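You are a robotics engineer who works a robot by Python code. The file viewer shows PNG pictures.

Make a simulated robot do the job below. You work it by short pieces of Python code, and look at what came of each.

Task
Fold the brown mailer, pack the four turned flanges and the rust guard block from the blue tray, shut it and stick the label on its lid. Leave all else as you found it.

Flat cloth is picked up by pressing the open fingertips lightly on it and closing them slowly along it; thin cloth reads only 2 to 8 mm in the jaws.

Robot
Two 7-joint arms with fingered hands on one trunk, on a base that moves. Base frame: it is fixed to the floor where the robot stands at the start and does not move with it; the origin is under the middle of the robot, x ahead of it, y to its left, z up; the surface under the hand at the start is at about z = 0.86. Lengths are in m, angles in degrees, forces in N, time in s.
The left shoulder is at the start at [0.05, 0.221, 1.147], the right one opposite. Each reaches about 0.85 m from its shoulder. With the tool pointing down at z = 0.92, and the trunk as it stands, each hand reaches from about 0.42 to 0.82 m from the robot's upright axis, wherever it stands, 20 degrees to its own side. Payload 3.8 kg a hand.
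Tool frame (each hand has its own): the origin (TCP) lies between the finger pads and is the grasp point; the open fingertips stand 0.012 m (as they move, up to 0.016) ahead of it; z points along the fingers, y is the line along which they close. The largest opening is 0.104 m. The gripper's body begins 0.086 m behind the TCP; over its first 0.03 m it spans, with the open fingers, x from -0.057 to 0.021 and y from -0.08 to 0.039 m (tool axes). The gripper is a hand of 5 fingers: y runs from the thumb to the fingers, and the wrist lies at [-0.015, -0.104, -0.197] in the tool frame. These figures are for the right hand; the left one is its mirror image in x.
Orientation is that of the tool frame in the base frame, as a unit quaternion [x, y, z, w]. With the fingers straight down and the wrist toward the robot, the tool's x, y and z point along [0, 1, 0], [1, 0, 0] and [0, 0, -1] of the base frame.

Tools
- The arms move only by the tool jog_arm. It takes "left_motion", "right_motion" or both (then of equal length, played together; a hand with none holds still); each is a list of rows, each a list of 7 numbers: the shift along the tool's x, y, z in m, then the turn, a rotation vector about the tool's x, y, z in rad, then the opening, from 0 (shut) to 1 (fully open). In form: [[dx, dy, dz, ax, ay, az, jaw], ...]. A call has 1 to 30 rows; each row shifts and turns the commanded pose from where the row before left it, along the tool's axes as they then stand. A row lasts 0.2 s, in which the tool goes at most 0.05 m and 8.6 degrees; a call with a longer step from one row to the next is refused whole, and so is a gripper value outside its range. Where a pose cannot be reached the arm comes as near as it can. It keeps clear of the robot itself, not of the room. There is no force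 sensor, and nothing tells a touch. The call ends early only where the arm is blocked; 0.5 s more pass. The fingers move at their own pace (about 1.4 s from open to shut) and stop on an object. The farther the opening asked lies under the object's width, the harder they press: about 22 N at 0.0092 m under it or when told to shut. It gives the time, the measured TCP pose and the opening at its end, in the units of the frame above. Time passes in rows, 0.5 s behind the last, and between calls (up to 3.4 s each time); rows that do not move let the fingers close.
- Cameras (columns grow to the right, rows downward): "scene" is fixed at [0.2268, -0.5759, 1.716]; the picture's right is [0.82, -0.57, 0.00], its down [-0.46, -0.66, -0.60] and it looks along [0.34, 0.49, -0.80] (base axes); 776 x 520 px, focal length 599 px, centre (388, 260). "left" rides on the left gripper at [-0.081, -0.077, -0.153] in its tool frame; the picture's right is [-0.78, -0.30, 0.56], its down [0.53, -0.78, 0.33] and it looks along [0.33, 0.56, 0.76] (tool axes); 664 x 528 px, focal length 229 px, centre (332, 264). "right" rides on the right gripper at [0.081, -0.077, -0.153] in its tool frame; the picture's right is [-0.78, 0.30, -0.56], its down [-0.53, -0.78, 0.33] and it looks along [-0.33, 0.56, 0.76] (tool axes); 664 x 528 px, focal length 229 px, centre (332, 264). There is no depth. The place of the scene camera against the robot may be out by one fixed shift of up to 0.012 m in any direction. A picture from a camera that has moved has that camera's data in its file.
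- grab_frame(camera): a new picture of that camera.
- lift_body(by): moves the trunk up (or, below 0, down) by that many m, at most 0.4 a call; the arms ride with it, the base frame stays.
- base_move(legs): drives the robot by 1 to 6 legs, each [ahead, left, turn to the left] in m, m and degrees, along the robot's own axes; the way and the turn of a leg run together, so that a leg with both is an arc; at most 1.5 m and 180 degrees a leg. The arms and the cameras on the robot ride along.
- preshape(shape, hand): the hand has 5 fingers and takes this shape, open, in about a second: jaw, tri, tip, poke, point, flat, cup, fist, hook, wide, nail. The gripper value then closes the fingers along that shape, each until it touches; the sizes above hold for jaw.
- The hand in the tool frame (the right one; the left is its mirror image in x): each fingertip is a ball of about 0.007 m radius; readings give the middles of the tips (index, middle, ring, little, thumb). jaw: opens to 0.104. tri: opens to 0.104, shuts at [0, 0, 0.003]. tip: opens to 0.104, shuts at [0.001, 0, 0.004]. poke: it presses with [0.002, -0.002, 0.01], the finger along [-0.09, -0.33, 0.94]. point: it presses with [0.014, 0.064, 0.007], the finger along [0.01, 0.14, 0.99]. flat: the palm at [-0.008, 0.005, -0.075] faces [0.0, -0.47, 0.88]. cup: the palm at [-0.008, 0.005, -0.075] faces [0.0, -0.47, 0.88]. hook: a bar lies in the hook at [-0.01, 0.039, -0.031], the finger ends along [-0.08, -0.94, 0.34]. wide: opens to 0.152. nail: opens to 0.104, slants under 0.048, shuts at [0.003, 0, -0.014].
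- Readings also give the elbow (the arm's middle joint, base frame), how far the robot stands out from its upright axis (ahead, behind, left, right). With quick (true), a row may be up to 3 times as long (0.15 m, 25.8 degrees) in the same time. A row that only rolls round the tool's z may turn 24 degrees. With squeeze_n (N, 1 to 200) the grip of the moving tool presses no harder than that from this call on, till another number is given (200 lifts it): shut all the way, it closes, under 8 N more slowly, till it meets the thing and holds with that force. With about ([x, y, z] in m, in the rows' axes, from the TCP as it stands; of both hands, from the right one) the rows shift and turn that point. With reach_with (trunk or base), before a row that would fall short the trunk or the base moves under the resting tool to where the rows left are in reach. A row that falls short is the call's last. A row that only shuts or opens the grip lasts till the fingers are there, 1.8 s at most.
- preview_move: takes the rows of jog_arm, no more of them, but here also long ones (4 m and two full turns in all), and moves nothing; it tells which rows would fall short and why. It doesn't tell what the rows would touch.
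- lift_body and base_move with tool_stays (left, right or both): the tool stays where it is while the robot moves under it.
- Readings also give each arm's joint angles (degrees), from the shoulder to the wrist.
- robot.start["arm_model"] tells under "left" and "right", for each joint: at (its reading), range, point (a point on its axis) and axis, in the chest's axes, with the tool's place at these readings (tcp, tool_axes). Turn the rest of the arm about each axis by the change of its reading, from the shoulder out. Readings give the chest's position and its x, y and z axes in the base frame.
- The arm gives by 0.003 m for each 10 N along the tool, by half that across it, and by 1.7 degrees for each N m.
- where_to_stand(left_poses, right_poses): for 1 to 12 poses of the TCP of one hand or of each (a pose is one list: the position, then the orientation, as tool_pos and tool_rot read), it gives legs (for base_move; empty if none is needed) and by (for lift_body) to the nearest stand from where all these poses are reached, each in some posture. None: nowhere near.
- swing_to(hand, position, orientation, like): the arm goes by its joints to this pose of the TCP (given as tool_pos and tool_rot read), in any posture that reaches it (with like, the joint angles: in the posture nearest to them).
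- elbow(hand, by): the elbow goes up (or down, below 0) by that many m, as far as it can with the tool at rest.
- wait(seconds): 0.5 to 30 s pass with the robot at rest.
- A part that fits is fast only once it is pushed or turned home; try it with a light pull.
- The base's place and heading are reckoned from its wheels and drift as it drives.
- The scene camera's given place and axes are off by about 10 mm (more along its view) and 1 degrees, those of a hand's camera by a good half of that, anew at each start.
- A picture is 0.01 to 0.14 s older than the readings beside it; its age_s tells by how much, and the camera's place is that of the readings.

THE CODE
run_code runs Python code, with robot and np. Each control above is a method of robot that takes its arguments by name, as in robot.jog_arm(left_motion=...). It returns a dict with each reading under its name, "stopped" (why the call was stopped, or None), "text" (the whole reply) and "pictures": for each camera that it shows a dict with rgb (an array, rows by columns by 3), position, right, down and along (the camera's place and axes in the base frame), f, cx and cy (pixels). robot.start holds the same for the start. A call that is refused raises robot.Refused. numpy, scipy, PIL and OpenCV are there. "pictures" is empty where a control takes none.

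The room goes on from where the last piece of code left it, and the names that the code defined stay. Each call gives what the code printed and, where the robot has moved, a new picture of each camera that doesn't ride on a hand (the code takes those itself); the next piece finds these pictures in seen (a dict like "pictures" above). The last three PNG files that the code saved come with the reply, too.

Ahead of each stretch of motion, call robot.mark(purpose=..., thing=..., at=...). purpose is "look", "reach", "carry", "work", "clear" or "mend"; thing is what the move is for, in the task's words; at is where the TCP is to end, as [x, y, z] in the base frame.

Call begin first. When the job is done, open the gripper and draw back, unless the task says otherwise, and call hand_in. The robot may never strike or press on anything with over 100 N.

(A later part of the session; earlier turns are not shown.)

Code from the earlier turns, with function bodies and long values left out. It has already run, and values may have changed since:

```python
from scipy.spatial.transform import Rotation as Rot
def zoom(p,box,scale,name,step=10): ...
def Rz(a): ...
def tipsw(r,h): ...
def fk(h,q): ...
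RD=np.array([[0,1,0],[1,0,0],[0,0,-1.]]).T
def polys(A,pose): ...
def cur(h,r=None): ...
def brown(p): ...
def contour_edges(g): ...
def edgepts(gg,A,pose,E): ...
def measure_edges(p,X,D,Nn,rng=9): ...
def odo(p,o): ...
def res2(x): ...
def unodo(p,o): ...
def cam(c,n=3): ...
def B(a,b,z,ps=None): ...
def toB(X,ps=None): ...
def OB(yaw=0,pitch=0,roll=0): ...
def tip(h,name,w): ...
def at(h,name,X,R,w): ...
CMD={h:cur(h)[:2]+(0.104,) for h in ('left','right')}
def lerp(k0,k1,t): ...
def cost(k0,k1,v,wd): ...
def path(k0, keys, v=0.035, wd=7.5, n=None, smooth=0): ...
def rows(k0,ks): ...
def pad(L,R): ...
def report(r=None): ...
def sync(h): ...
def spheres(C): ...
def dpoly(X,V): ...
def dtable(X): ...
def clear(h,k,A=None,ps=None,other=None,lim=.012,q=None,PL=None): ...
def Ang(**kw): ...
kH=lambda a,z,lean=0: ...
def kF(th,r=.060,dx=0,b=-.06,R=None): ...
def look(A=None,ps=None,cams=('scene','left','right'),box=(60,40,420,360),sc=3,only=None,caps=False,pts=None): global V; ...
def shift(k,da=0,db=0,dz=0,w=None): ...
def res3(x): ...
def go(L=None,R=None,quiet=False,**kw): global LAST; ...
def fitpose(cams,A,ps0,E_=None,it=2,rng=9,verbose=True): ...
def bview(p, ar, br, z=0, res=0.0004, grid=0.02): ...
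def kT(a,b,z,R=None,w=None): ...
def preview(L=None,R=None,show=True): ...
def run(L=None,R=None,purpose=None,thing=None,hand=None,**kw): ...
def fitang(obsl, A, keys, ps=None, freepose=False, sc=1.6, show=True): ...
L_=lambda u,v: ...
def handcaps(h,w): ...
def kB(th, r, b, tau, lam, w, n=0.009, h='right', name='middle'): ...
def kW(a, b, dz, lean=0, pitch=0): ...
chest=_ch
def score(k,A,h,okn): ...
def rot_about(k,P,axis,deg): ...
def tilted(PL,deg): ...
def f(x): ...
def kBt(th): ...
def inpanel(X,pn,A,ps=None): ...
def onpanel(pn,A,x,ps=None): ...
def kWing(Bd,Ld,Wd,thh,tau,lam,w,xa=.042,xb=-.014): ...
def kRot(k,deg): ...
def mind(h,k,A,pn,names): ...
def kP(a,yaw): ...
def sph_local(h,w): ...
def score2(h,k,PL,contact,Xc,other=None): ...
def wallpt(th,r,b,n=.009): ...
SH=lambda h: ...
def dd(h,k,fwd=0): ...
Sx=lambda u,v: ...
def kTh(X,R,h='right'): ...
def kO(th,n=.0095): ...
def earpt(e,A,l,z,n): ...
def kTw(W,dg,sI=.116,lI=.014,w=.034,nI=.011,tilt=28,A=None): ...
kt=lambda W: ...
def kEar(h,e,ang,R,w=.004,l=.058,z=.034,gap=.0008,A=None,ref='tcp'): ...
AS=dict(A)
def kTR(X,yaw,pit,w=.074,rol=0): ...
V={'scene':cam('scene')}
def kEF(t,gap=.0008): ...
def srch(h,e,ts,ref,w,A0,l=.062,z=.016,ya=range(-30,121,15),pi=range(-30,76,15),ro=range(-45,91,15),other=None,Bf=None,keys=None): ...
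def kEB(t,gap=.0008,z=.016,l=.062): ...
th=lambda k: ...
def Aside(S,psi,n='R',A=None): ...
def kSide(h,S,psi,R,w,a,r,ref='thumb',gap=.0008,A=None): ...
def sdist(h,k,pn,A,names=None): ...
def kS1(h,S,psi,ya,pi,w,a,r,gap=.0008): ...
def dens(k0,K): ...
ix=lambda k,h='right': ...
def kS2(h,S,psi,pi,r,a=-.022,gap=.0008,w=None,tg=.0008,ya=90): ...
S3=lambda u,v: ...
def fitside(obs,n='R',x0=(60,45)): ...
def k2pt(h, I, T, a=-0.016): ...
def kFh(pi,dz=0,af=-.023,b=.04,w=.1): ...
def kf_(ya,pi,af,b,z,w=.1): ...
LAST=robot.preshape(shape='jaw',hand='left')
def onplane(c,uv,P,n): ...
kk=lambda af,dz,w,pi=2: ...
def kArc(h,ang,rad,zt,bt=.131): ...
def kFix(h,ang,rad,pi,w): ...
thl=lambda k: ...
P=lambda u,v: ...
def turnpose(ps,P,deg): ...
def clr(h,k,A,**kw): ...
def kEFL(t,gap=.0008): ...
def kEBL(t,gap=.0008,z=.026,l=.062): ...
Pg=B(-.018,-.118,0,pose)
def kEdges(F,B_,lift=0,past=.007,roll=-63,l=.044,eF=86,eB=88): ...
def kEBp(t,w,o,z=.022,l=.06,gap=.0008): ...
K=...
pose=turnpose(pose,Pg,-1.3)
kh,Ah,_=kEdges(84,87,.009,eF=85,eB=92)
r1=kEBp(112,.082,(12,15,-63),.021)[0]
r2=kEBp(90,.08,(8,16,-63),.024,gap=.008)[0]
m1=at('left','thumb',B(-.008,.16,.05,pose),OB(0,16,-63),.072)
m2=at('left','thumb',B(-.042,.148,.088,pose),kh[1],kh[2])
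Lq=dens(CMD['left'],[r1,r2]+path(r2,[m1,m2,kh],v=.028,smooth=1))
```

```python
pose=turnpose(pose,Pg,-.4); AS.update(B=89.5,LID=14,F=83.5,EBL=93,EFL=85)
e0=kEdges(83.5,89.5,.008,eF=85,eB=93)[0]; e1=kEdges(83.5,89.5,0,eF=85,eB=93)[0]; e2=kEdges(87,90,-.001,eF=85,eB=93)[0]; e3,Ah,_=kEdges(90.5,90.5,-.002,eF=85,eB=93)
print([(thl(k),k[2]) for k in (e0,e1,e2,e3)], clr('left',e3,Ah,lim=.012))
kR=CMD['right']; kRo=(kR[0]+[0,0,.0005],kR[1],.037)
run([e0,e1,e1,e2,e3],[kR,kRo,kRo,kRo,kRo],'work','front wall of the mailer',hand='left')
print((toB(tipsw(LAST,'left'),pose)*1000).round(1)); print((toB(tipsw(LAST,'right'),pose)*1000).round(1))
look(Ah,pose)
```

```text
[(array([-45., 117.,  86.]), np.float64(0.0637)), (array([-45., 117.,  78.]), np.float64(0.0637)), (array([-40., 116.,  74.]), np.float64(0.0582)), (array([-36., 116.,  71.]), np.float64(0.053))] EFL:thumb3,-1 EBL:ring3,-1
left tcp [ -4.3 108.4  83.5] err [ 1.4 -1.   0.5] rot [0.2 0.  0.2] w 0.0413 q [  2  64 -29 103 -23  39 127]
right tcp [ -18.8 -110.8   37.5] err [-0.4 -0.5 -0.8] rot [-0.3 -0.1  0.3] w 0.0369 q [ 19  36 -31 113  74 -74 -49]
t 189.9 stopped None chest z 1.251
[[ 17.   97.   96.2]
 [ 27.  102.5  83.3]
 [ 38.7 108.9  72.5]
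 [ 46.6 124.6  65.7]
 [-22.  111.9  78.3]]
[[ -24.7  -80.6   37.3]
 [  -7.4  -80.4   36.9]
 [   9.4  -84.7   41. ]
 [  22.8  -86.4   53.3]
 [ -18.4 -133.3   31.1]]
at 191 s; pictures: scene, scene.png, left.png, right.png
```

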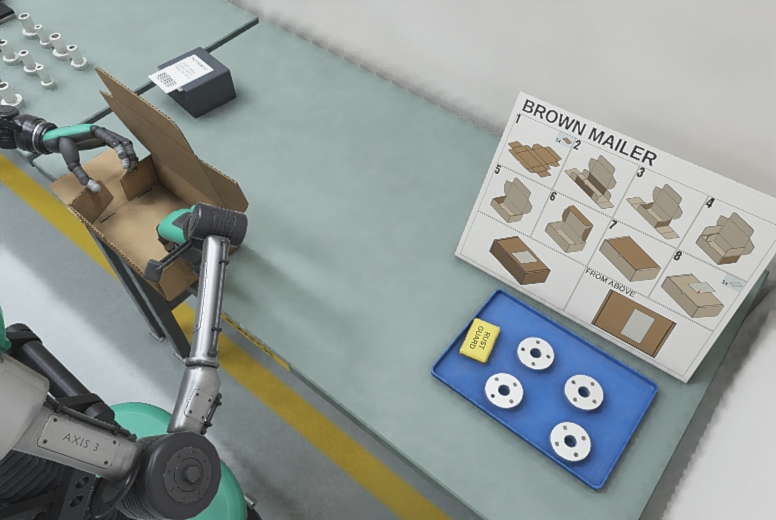

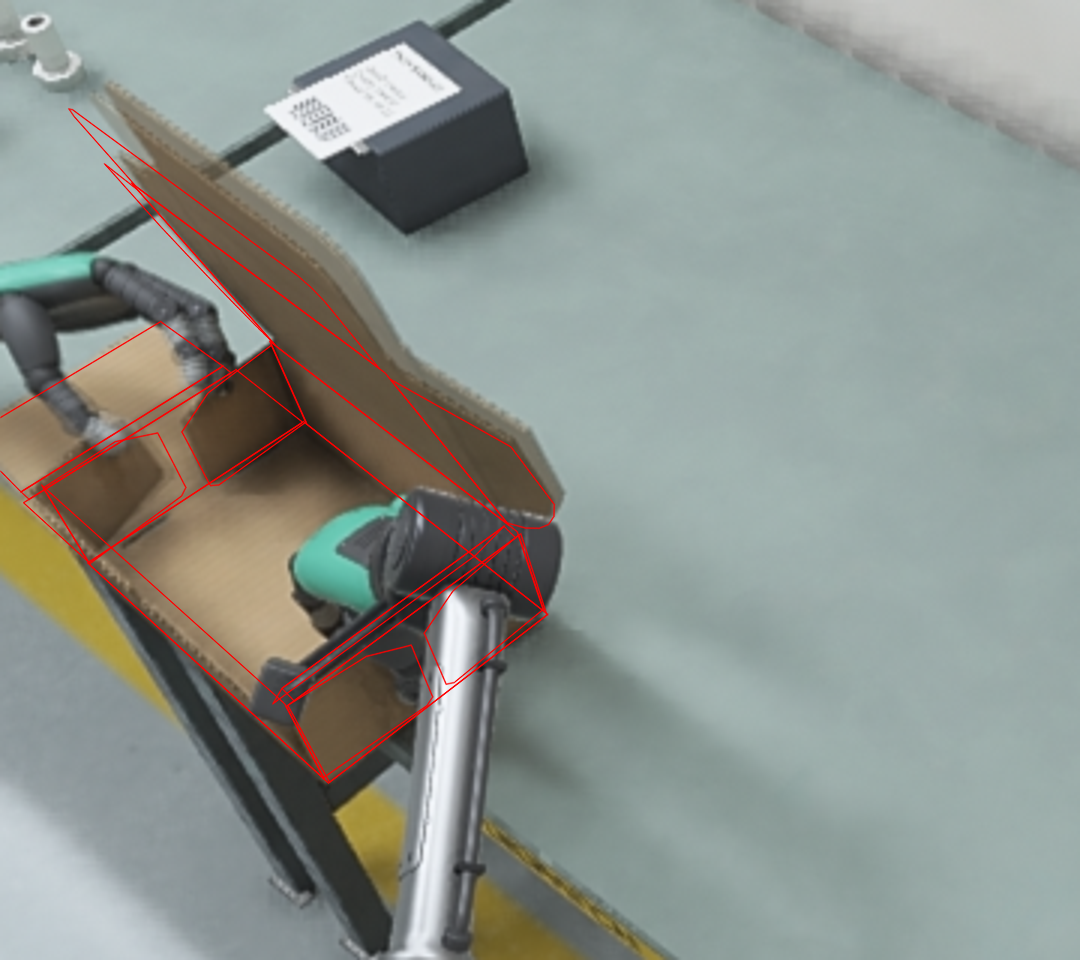

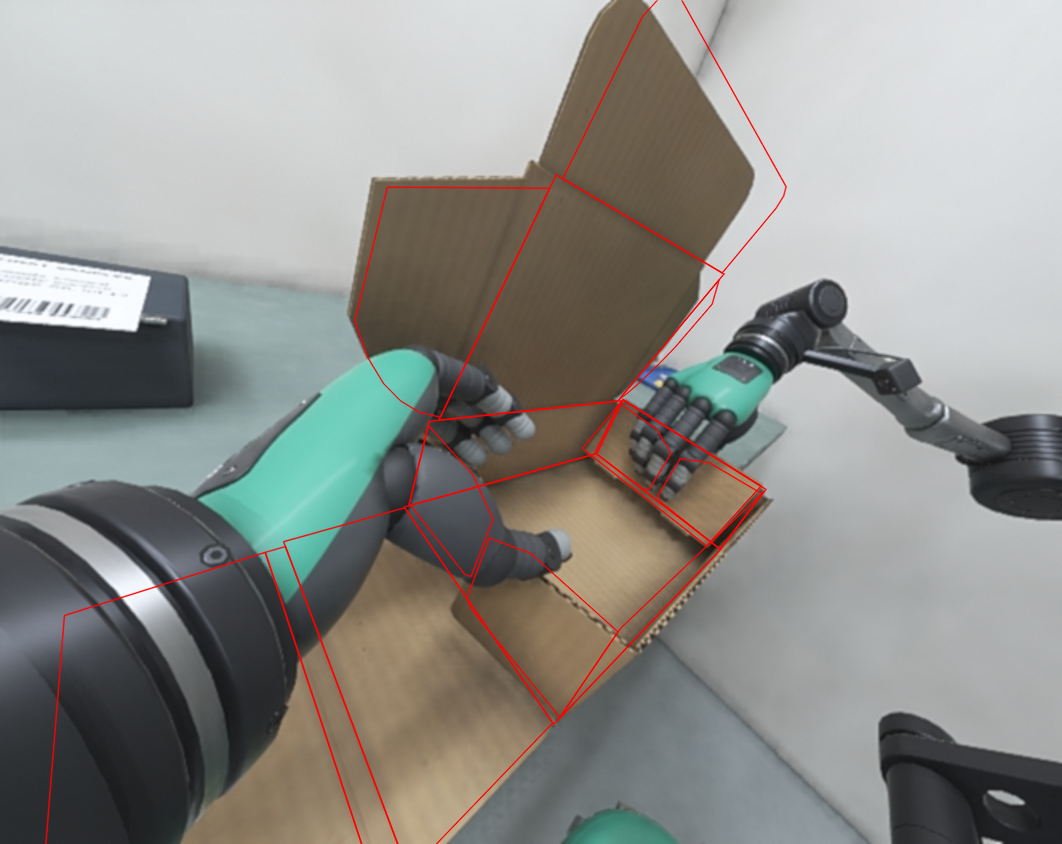

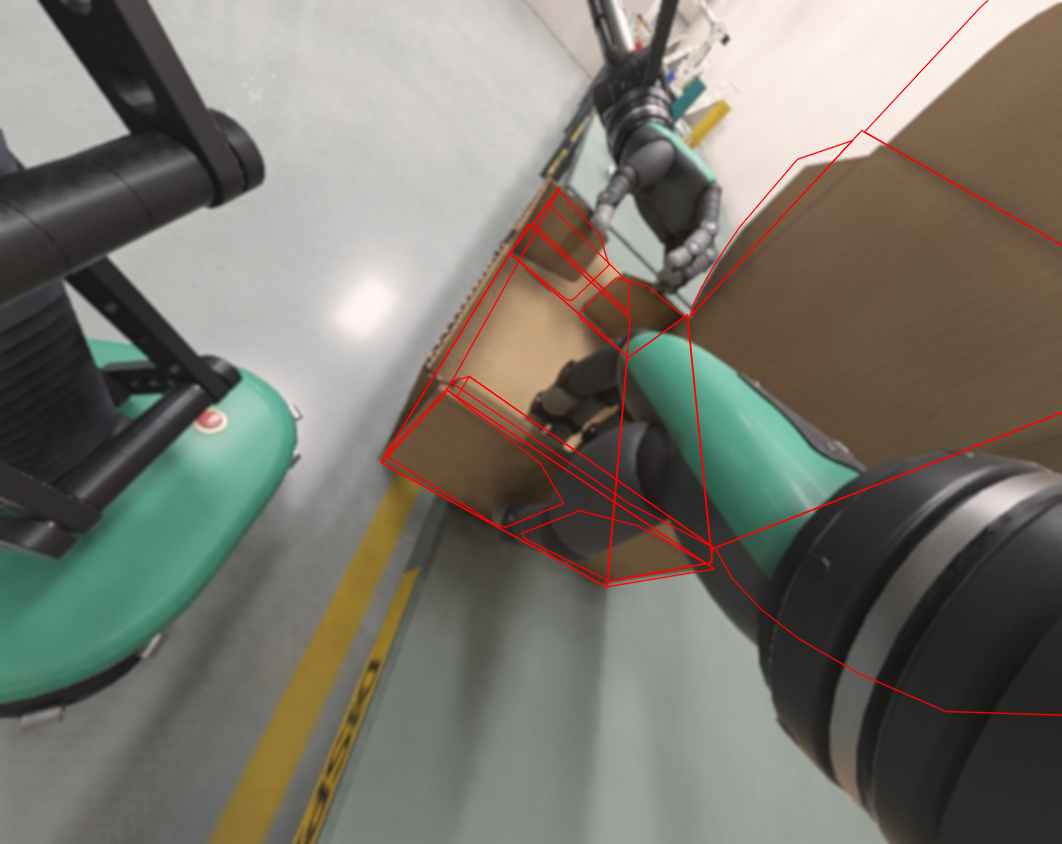

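```python
AS.update(B=88,LID=12.5,F=82.5,EBL=93,EFL=83)
kk=lambda af,dz,w,pi=2,b=.04: at('left','middle',B(af,b,.008+dz,pose),OB(-8,pi),w)
c0=CMD['left']; l1=(c0[0]+Rz(pose[3])@[-.004,.004,.018],c0[1],.066)
m1=at('left','middle',B(.0,.085,.098,pose),OB(-12,-2,-38),.085)
m2=at('left','middle',B(-.012,.045,.068,pose),OB(-10,-14,-10),.096)
m3=kk(-.024,.022,.096,-2)
Lq=dens(c0,[l1]+path(l1,[m1,m2,m3,kk(-.014,.005,.096,3)],v=.03,wd=8,smooth=1))
q=np.array(LAST['left_joint angles'],float)
for k in Lq: print(thl(k),ix(k,'left'),dd('left',k),clr('left',k,AS,other=CMD['right'],q=q,lim=.016))
preview(Lq)
look(AS,pose,cams=('scene','left'))
```

```text
[-46. 122.  87.] [ 23.  98. 118.] 0.422 q[5, 70, -33, 106, -15, 38, 123] EFL:thumb3,6 EBL:ring3,14 WL:little1,16
[-58. 118.  91.] [ 18.  91. 117.] 0.391 q[11, 78, -41, 113, -14, 28, 126] EFL:thumb3,12 EBL:little3,14
[-70. 113.  96.] [ 12.  85. 115.] 0.361 q[24, 84, -54, 120, -23, 20, 138] EBL:little3,15
[-81. 107. 101.] [  7.  79. 113.] 0.334 q[47, 87, -75, 127, -53, 15, 172] 
[-91. 100. 104.] [  2.  72. 108.] 0.311 q[117, 81, -147, 126, -50, 11, 172] UNREACH 13mm 4deg 
[-100.   91.  106.] [ -3.  64. 102.] 0.293 q[116, 75, -147, 124, -48, 11, 172] UNREACH 30mm 10deg 
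[-106.   81.  105.] [-7. 54. 94.] 0.283 q[116, 68, -147, 120, -46, 11, 172] UNREACH 44mm 15deg 
[-111.   70.  102.] [-10.  43.  85.] 0.28 q[116, 60, -147, 117, -43, 13, 172] UNREACH 57mm 19deg 
[-117.   58.   93.] [-14.  33.  72.] 0.278 q[115, 53, -147, 113, -42, 13, 172] UNREACH 69mm 24deg 
[-125.   49.   73.] [-19.  26.  55.] 0.275 q[112, 50, -147, 112, -45, 10, 172] UNREACH 80mm 29deg 
[-131.   46.   42.] [-23.  24.  34.] 0.27 q[105, 55, -147, 114, -54, -1, 172] UNREACH 88mm 32deg F:thumb0,12
[-124.   44.    9.] [-16.  23.  13.] 0.282 q[86, 47, -125, 138, 13, -72, 103] base:index3,6 F:thumb0,-2 table:index3,8
preview(12 rows): left hand would fall short: row 5, 6, 7, 8, 9, 10 (row 5: joint 7 at its end (1 is at the shoulder); short by 0.011 m and 8.0 degrees; another posture of the arm reaches the last pose; with reach_with the robot looks for a place from which the rows are in reach)
at 191 s; pictures: scene, scene.png, left.png
```

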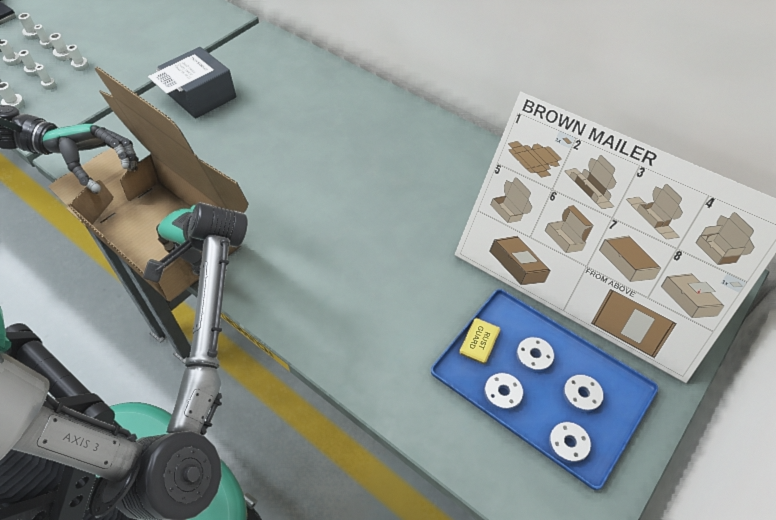

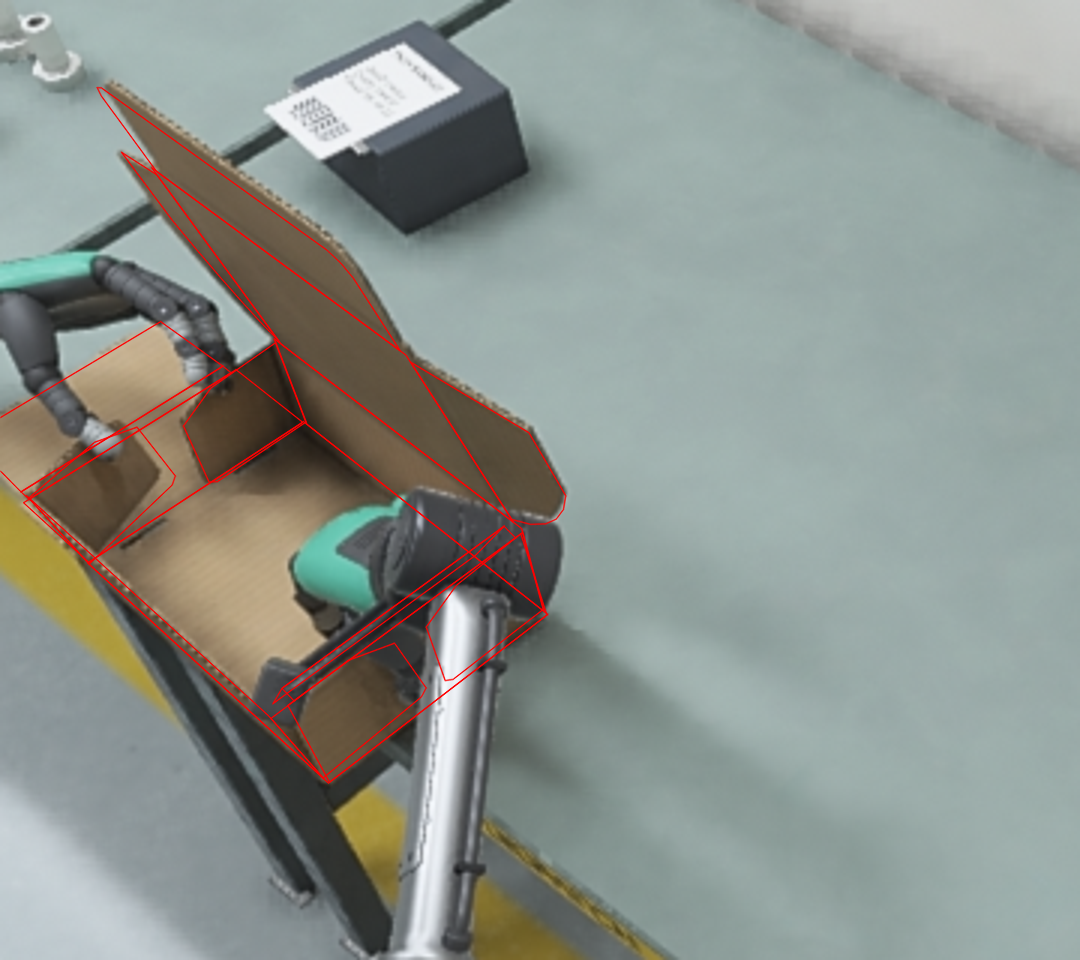

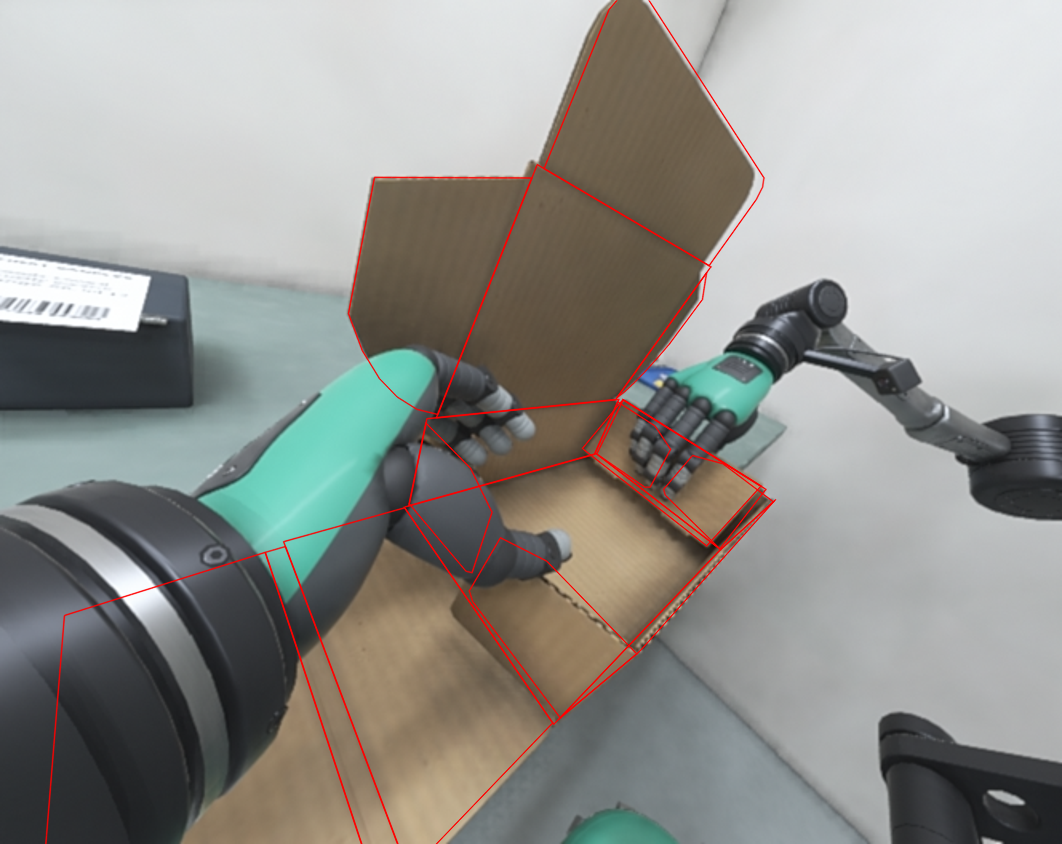

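```python
AS.update(EFL=76)
qa=np.array(LAST['left_joint angles'],float); qb=np.array([15,50,-58,138,0,-80,60.])
Rc,pc=chest()
def eul(R):
    M=Rz(pose[3]).T@R@RD.T; y,p,r=Rot.from_matrix(M).as_euler('ZYX',degrees=True); return np.round([y,-p,r])
for s in np.linspace(0,1,9):
    pp,RR,_,_=fk('left',qa+(qb-qa)*s); print(round(s,2),(toB(Rc@pp+pc,pose)*1000).round(),eul(Rc@RR))
def tryway(keys,show=True):
    Lq=dens(c0,[l1]+path(l1,keys,v=.03,wd=8,smooth=1)); q=qa.copy()
    if show:
        for k in Lq: print(thl(k),ix(k,'left'),eul(k[1]),dd('left',k),clr('left',k,AS,other=CMD['right'],q=q,lim=.016))
    preview(Lq); return Lq
m1=at('left','middle',B(-.005,.10,.115,pose),OB(-28,24,-35),.075)
m2=at('left','middle',B(-.02,.07,.105,pose),OB(-32,14,-8),.09)
m2b=at('left','middle',B(-.018,.045,.075,pose),OB(-20,-10,0),.096)
Lq=tryway([m1,m2,m2b,m3,kk(-.014,.005,.096,3)])
```

```text
0.0 [ -6. 108.  85.] [-16.  20. -63.]
0.12 [20. 85. 79.] [-10.  23. -58.]
0.25 [39. 68. 71.] [ -5.  25. -52.]
0.38 [48. 57. 60.] [ -1.  26. -44.]
0.5 [45. 49. 47.] [  0.  24. -36.]
0.62 [31. 45. 33.] [  0.  21. -26.]
0.75 [ 5. 44. 20.] [ -1.  16. -16.]
0.88 [-31.  48.  11.] [-4. 10. -6.]
1.0 [-76.  56.   8.] [-8.  2.  4.]
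[-46. 122.  87.] [ 23.  98. 118.] [-16.  20. -63.] 0.422 q[5, 70, -33, 106, -15, 38, 123] EFL:thumb3,8 EBL:ring3,14 WL:little1,16
[-57. 125.  86.] [ 13.  96. 120.] [-19.  21. -55.] 0.4 q[5, 76, -35, 111, -11, 33, 116] EFL:thumb3,7
[-68. 128.  86.] [  1.  93. 122.] [-23.  23. -47.] 0.376 q[4, 82, -36, 117, -8, 27, 108] EFL:thumb3,7
[-78. 130.  86.] [ -8.  90. 123.] [-26.  23. -39.] 0.35 q[3, 87, -36, 123, -6, 21, 102] F:thumb3,13 EFL:thumb3,9
[-87. 129.  85.] [-16.  83. 121.] [-29.  22. -31.] 0.323 q[2, 92, -35, 129, -8, 13, 101] F:thumb3,9 EFL:thumb3,9
[-95. 125.  84.] [-21.  75. 118.] [-30.  20. -23.] 0.296 q[-13, 96, -20, 135, -19, 3, 110] F:thumb3,7 EFL:thumb3,9
[-103.  121.   84.] [-25.  66. 113.] [-31.  17. -16.] 0.27 q[-26, 104, -8, 140, -13, -8, 106] F:thumb3,10 EFL:thumb3,12
[-110.  113.   85.] [-27.  56. 106.] [-31.  12. -11.] 0.251 q[-34, 113, 3, 144, 0, -20, 100] 
[-116.  103.   87.] [-27.  47.  99.] [-29.   7.  -6.] 0.24 q[-37, 138, 8, 144, -7, -28, 127] UNREACH 8mm 1deg 
[-119.   92.   90.] [-25.  40.  90.] [-26.   0.  -4.] 0.245 q[-39, 143, 16, 144, 17, -31, 115] UNREACH 4mm 0deg 
[-123.   78.   89.] [-24.  33.  78.] [-21.  -5.  -2.] 0.256 q[-50, 136, 32, 143, 40, -44, 94] 
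[-128.   61.   72.] [-24.  27.  58.] [-15.  -7.   0.] 0.266 q[-59, 141, 38, 141, 40, -53, 101] 
[-132.   48.   41.] [-25.  24.  35.] [-10.  -3.   0.] 0.269 q[-66, 146, 37, 140, 28, -61, 117] F:thumb0,13
[-124.   44.    9.] [-16.  23.  13.] [-8.  3. -0.] 0.282 q[-66, 147, 31, 140, 17, -61, 126] UNREACH 20mm 2deg base:index3,6 F:thumb0,-2 table:index3,8
preview(14 rows): left hand would fall short: row 9, 10, 12, 13 (row 9: joint 4 at its end (1 is at the shoulder); short by 0.011 m and 8.0 degrees; another posture of the arm reaches the last pose; with reach_with the robot looks for a place from which the rows are in reach)
at 191 s; pictures: scene
```

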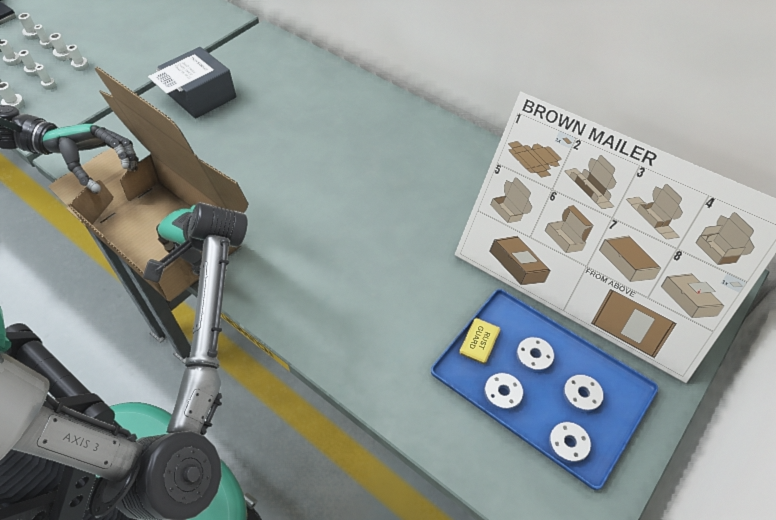

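```python
tc=lambda a,b,z,o,w:(B(a,b,z,pose),OB(*o),w)
Lq=tryway([tc(0,.075,.10,(-10,22,-46),.06),tc(-.005,.05,.08,(-8,15,-20),.066),tc(-.03,.04,.078,(-9,-8,-4),.085),kf_(-10,-19,-.016,.036,.056,.096),kk(-.023,.026,.096,-4),kk(-.014,.005,.096,3)])
```

```text
[-46. 122.  87.] [ 23.  98. 118.] [-16.  20. -63.] 0.422 q[5, 70, -33, 106, -15, 38, 123] EFL:thumb3,8 EBL:ring3,14 WL:little1,16
[-42. 106.  86.] [ 27.  85. 117.] [-14.  20. -57.] 0.393 q[6, 74, -37, 113, -10, 26, 116] EFL:thumb1,14 EBL:little3,13 WL:little1,15
[-37.  90.  85.] [ 30.  71. 116.] [-12.  21. -50.] 0.364 q[8, 76, -40, 120, -6, 13, 109] LID:ring1,15 EBL:little3,16 WL:ring1,14
[-36.  79.  82.] [ 31.  61. 112.] [-10.  21. -43.] 0.339 q[18, 78, -50, 125, -4, 1, 105] LID:ring1,15 WL:ring1,15
[-37.  70.  78.] [ 32.  53. 106.] [-10.  19. -36.] 0.317 q[31, 78, -64, 130, 0, -12, 99] 
[-40.  64.  74.] [32. 46. 98.] [ -9.  17. -29.] 0.3 q[37, 76, -69, 134, 7, -25, 91] 
[-45.  58.  71.] [31. 40. 92.] [ -9.  14. -22.] 0.289 q[40, 72, -70, 136, 14, -38, 82] 
[-52.  54.  71.] [29. 35. 85.] [ -9.  10. -16.] 0.284 q[42, 67, -69, 137, 20, -51, 76] 
[-62.  52.  74.] [26. 31. 79.] [ -9.   3. -12.] 0.286 q[46, 63, -69, 137, 28, -61, 70] 
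[-72.  50.  79.] [21. 28. 73.] [-9. -3. -8.] 0.294 q[50, 58, -69, 135, 35, -72, 67] F:thumb3,12
[-86.  47.  84.] [10. 25. 67.] [-9. -9. -4.] 0.303 q[54, 53, -72, 133, 41, -80, 66] F:thumb3,5
[-110.   44.   90.] [-10.  21.  59.] [-10. -16.  -1.] 0.307 q[60, 50, -76, 132, 48, -86, 67] 
[-127.   44.   69.] [-22.  21.  45.] [ -9. -12.   0.] 0.287 q[58, 52, -81, 137, 38, -84, 72] 
[-131.   44.   42.] [-23.  23.  33.] [-8. -4.  0.] 0.274 q[52, 54, -84, 139, 22, -81, 76] F:thumb0,12
[-124.   44.    9.] [-16.  23.  13.] [-8.  3.  0.] 0.282 q[44, 54, -85, 138, 6, -77, 78] base:index3,6 F:thumb0,-2 table:index3,8
preview(15 rows): every row is in reach
at 191 s; pictures: scene
```

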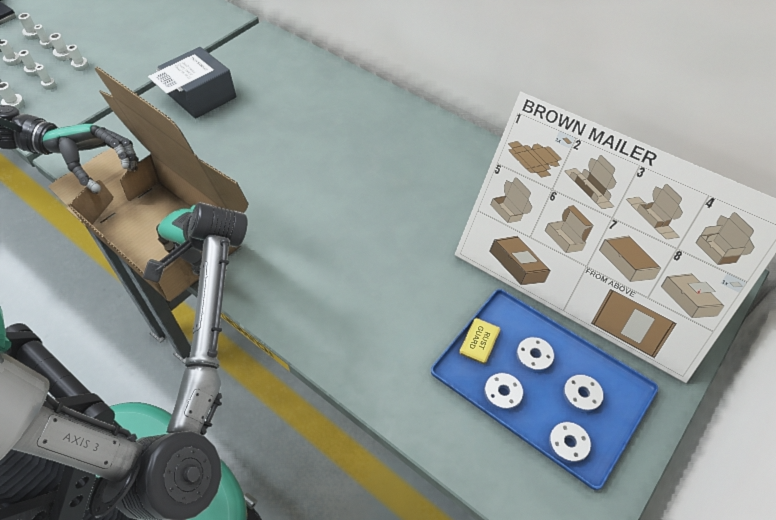

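```python
Lq=tryway([tc(0,.075,.10,(-10,22,-46),.06),tc(-.005,.05,.084,(-8,15,-20),.066),tc(-.03,.04,.086,(-9,-8,-4),.085),kf_(-10,-19,-.016,.036,.058,.096),kk(-.023,.026,.096,-4),kk(-.014,.005,.096,3)],False)
run(Lq+[kk(-.012,-.004,.096),kk(-.012,-.005,.086),kk(-.012,-.005,.078),kk(-.012,-.005,.072)],None,'mend','front wall of the mailer',hand='left')
print((toB(tipsw(LAST,'left'),pose)*1000).round(1))
look(dict(AS,F=90),pose,only=('base','F','SR','IR','RR','B','LID','EFL','EBL'))
```

```text
preview(15 rows): every row is in reach
left tcp [-55.6  34.3   9.3] err [ 0.6 -0.8  3.8] rot [-0.1 -1.2 -0. ] w 0.0833 q [  74   50 -113  135   12  -73   95]
right tcp [ -19.1 -110.8   37.4] err [-0.7 -0.5 -0.9] rot [-0.3 -0.1  0.3] w 0.0352 q [ 19  36 -31 113  74 -74 -49]
t 195.4 stopped None chest z 1.2499
[[ -12.6   21.3    7.3]
 [ -10.    40.2    8.8]
 [  -8.7   56.    10.8]
 [  -6.8   70.9   24.8]
 [-106.6   41.2    2.1]]
at 195 s; pictures: scene, scene.png, left.png, right.png
```

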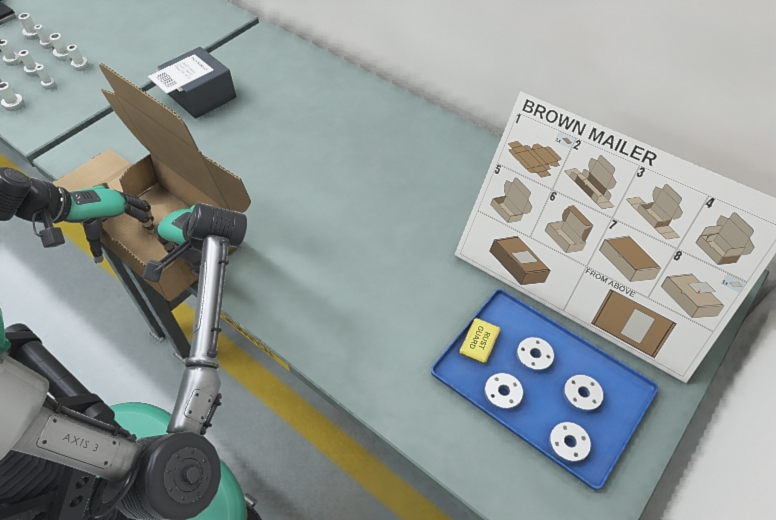

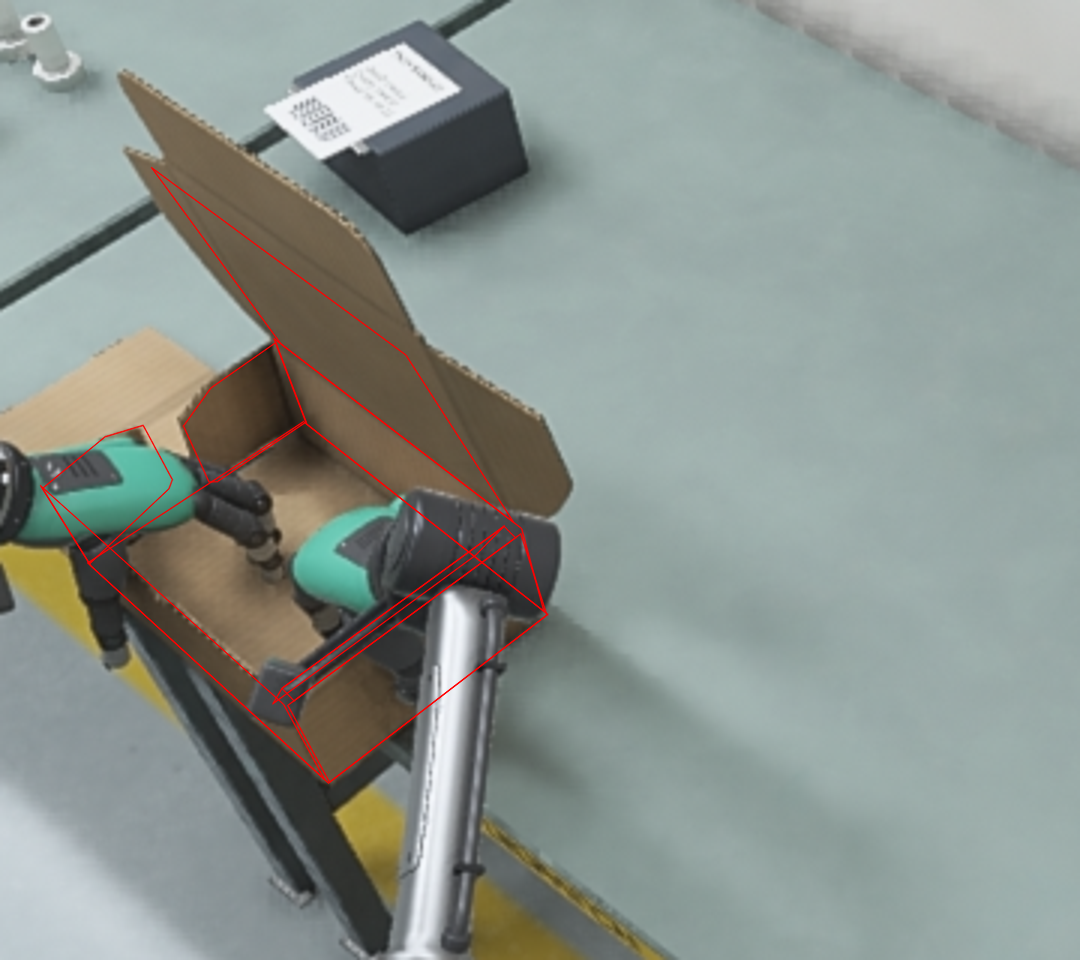

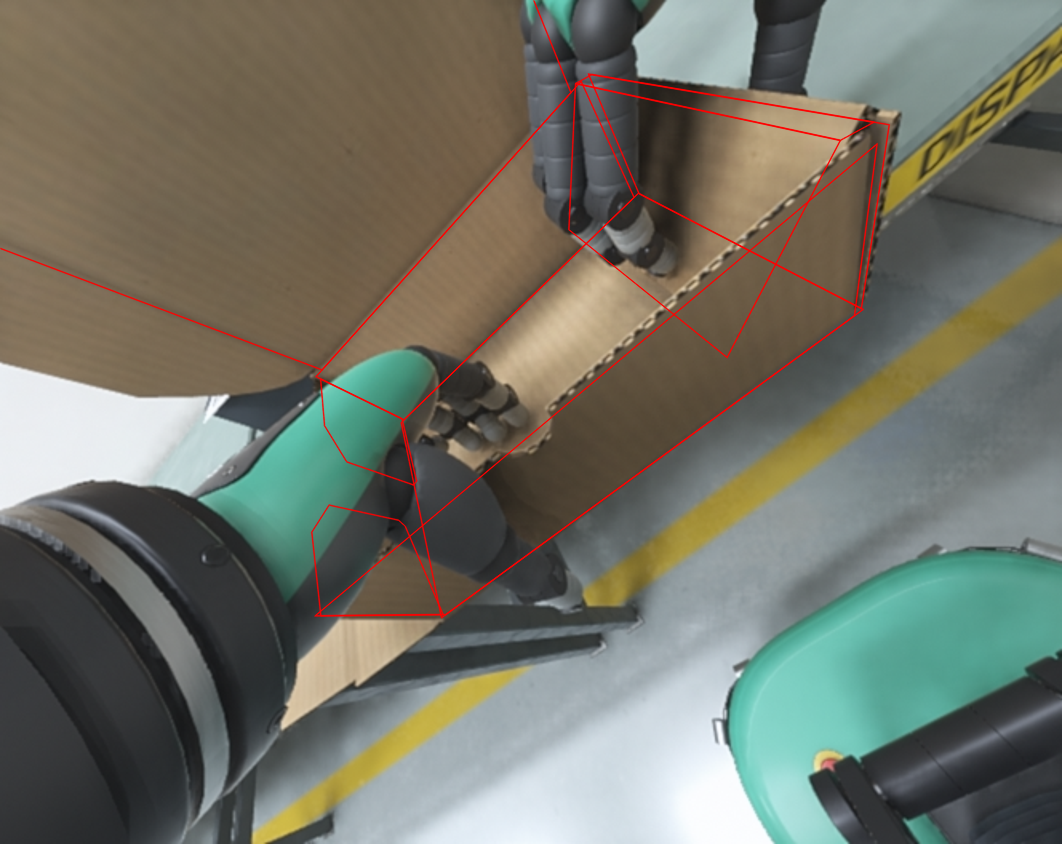

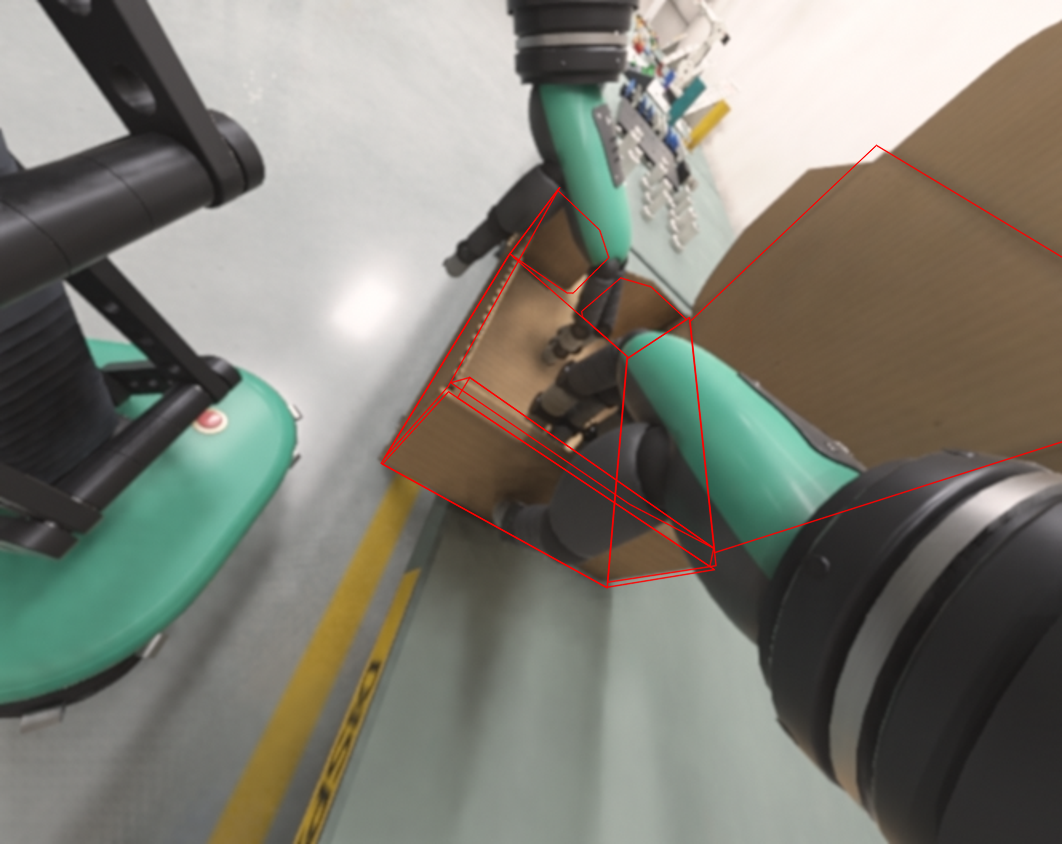

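```python
pose=turnpose(pose,Pg,.7); AS.update(F=91,B=86,LID=12)
print((toB(tipsw(LAST,'right'),pose)*1000).round(1), eul(CMD['right'][1]))
ka=kArc('right',146,.053,.0315,bt=.1315); kb=kArc('right',152,.0525,.031,bt=.1315)
print([(ix(k),th(k),k[2],eul(k[1])) for k in (ka,kb)])
run(None,[ka,kb],'work','right inner wall of the mailer')
print((toB(tipsw(LAST,'right'),pose)*1000).round(1), LAST['right_fingertips'],kb[2])
look(Aside(90,165),pose,only=('base','F','SR','IR','RR','B','LID'),cams=('scene','left'))
```

```text
[[ -25.2  -84.8   36.5]
 [  -7.5  -85.    37.3]
 [   9.5  -85.1   40.9]
 [  22.8  -86.9   53.2]
 [ -18.9 -133.3   31. ]] [89.  7.  0.]
[(array([-22., -89.,  35.]), array([ -16., -132.,   31.]), np.float64(0.0283), array([90.,  7.,  0.])), (array([-22., -94.,  33.]), array([ -16., -132.,   31.]), np.float64(0.0232), array([90.,  5.,  0.]))]
left tcp [-52.4  34.3   8.7] err [ 1.9 -1.3  3.2] rot [-0.1 -1.2 -0. ] w 0.0818 q [  74   50 -113  135   12  -73   95]
right tcp [ -16.2 -116.4   31.2] err [-0.2 -3.3 -3.4] rot [-0.5  0.4 -0. ] w 0.0277 q [ 21  36 -32 112  72 -76 -48]
t 196.3 stopped None chest z 1.2506
[[ -21.5 -100.8   30.2]
 [  -5.8  -98.2   31.3]
 [  11.1  -99.4   33.6]
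 [  25.5  -94.7   44.7]
 [ -16.7 -125.8   31.3]] [[0.0053, 0.0155, 0.0022], [-0.0104, 0.0182, 0.0012], [-0.0273, 0.0172, -0.0013], [-0.0416, 0.0227, -0.0121], [0.0005, -0.0094, -0.0008]] 0.0232
at 196 s; pictures: scene, scene.png, left.png
```

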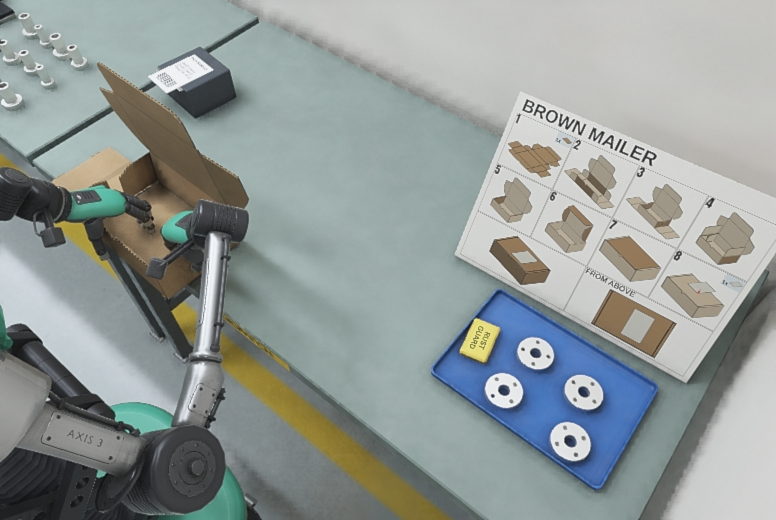

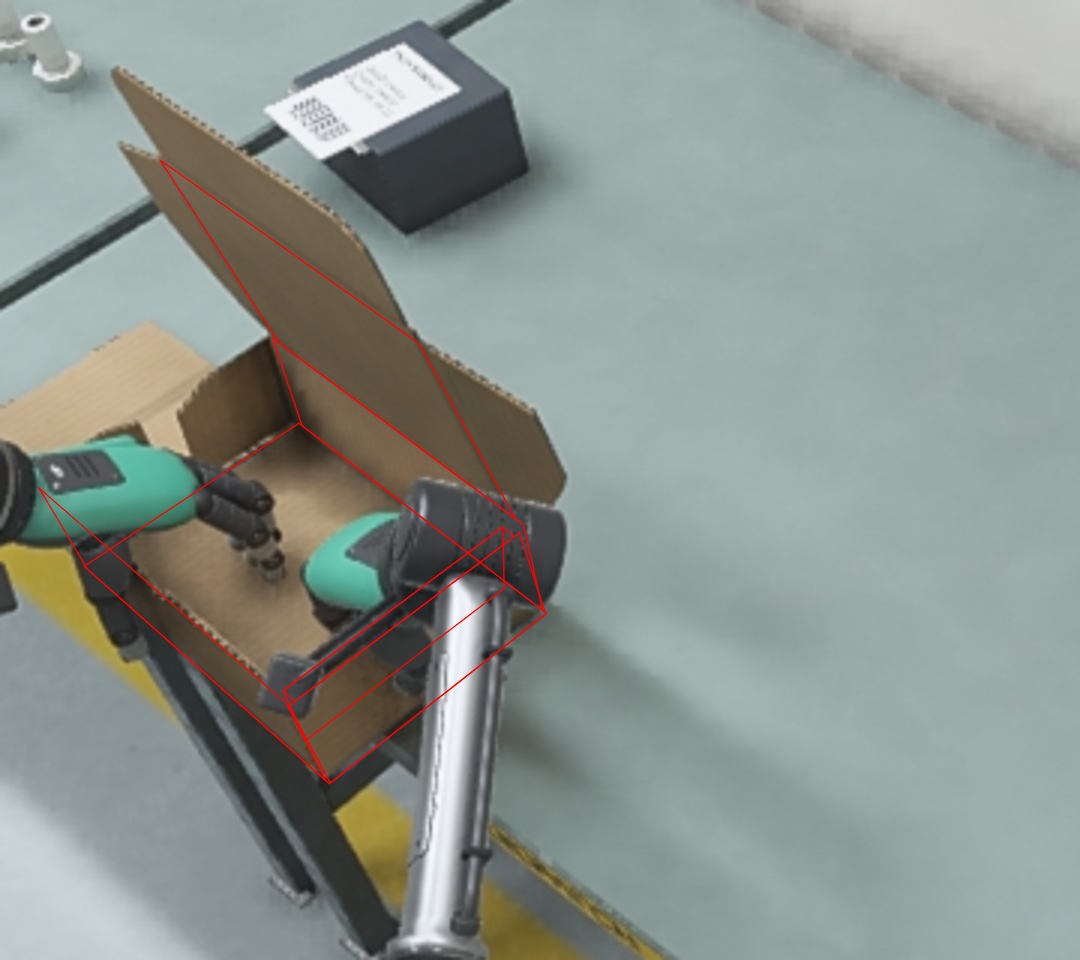

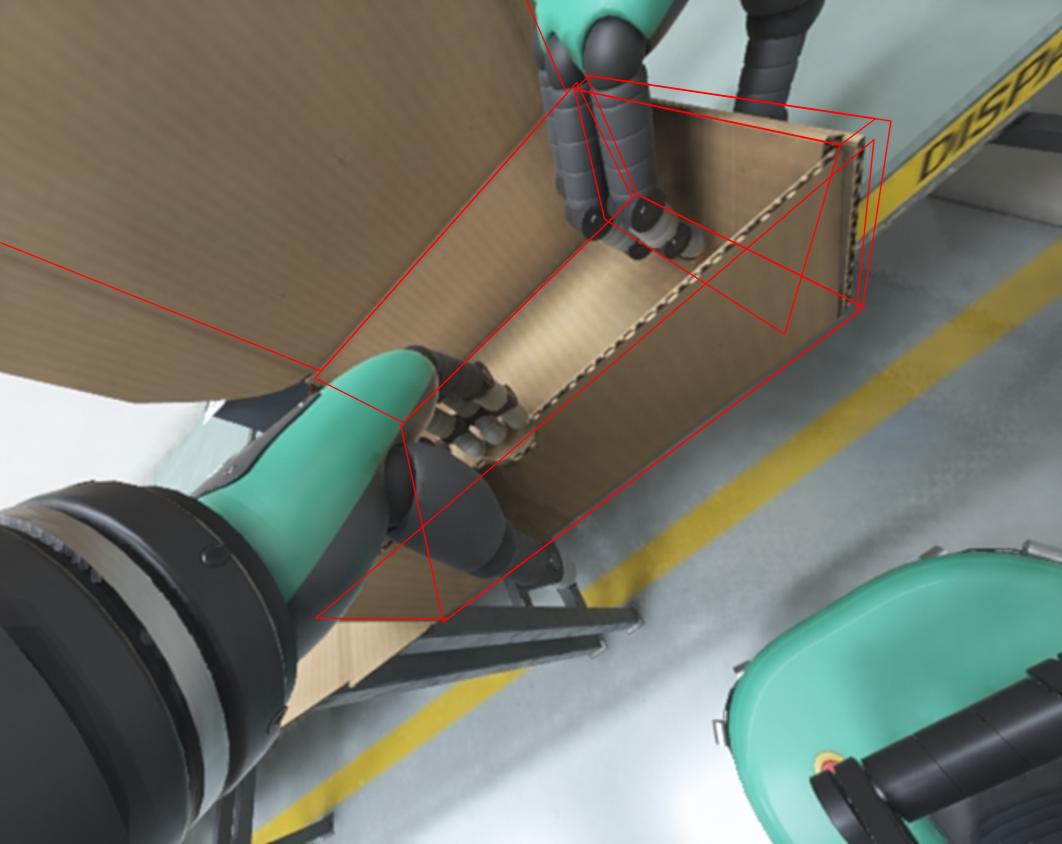

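```python
p,R,w=cur('right'); kq=(B(-.016,-.1135,.0315,pose),OB(90,2),.004)
run(None,[kq,kq],'work','right inner wall of the mailer')
print((toB(tipsw(LAST,'right'),pose)*1000).round(1), LAST['right_fingertips'])
Vl=cam('left',6); Vr=cam('right',6); zoom(Vl,(330,50,560,200),4.5,'a.png'); zoom(Vr,(230,200,460,390),4.5,'b.png')
```

```text
left tcp [-52.2  34.3   8.7] err [ 2.1 -1.2  3.2] rot [-0.  -1.3  0. ] w 0.077 q [  74   50 -113  134   12  -73   95]
right tcp [ -16.3 -116.7   31.3] err [-0.3 -3.2 -0.2] rot [-0.4  0.  -0.1] w 0.0154 q [ 22  36 -34 112  70 -78 -46]
t 197.3 stopped None chest z 1.2507
[[ -22.1 -105.2   29.4]
 [  -5.3 -103.3   30.2]
 [  10.9 -102.3   32.8]
 [  25.1 -103.4   43.7]
 [ -16.6 -124.    30.4]] [[0.0059, 0.0114, 0.0022], [-0.0109, 0.0134, 0.0015], [-0.0271, 0.0145, -0.0011], [-0.0413, 0.0137, -0.012], [0.0003, -0.0073, 0.0007]]
at 197 s; pictures: scene, a.png, b.png
```

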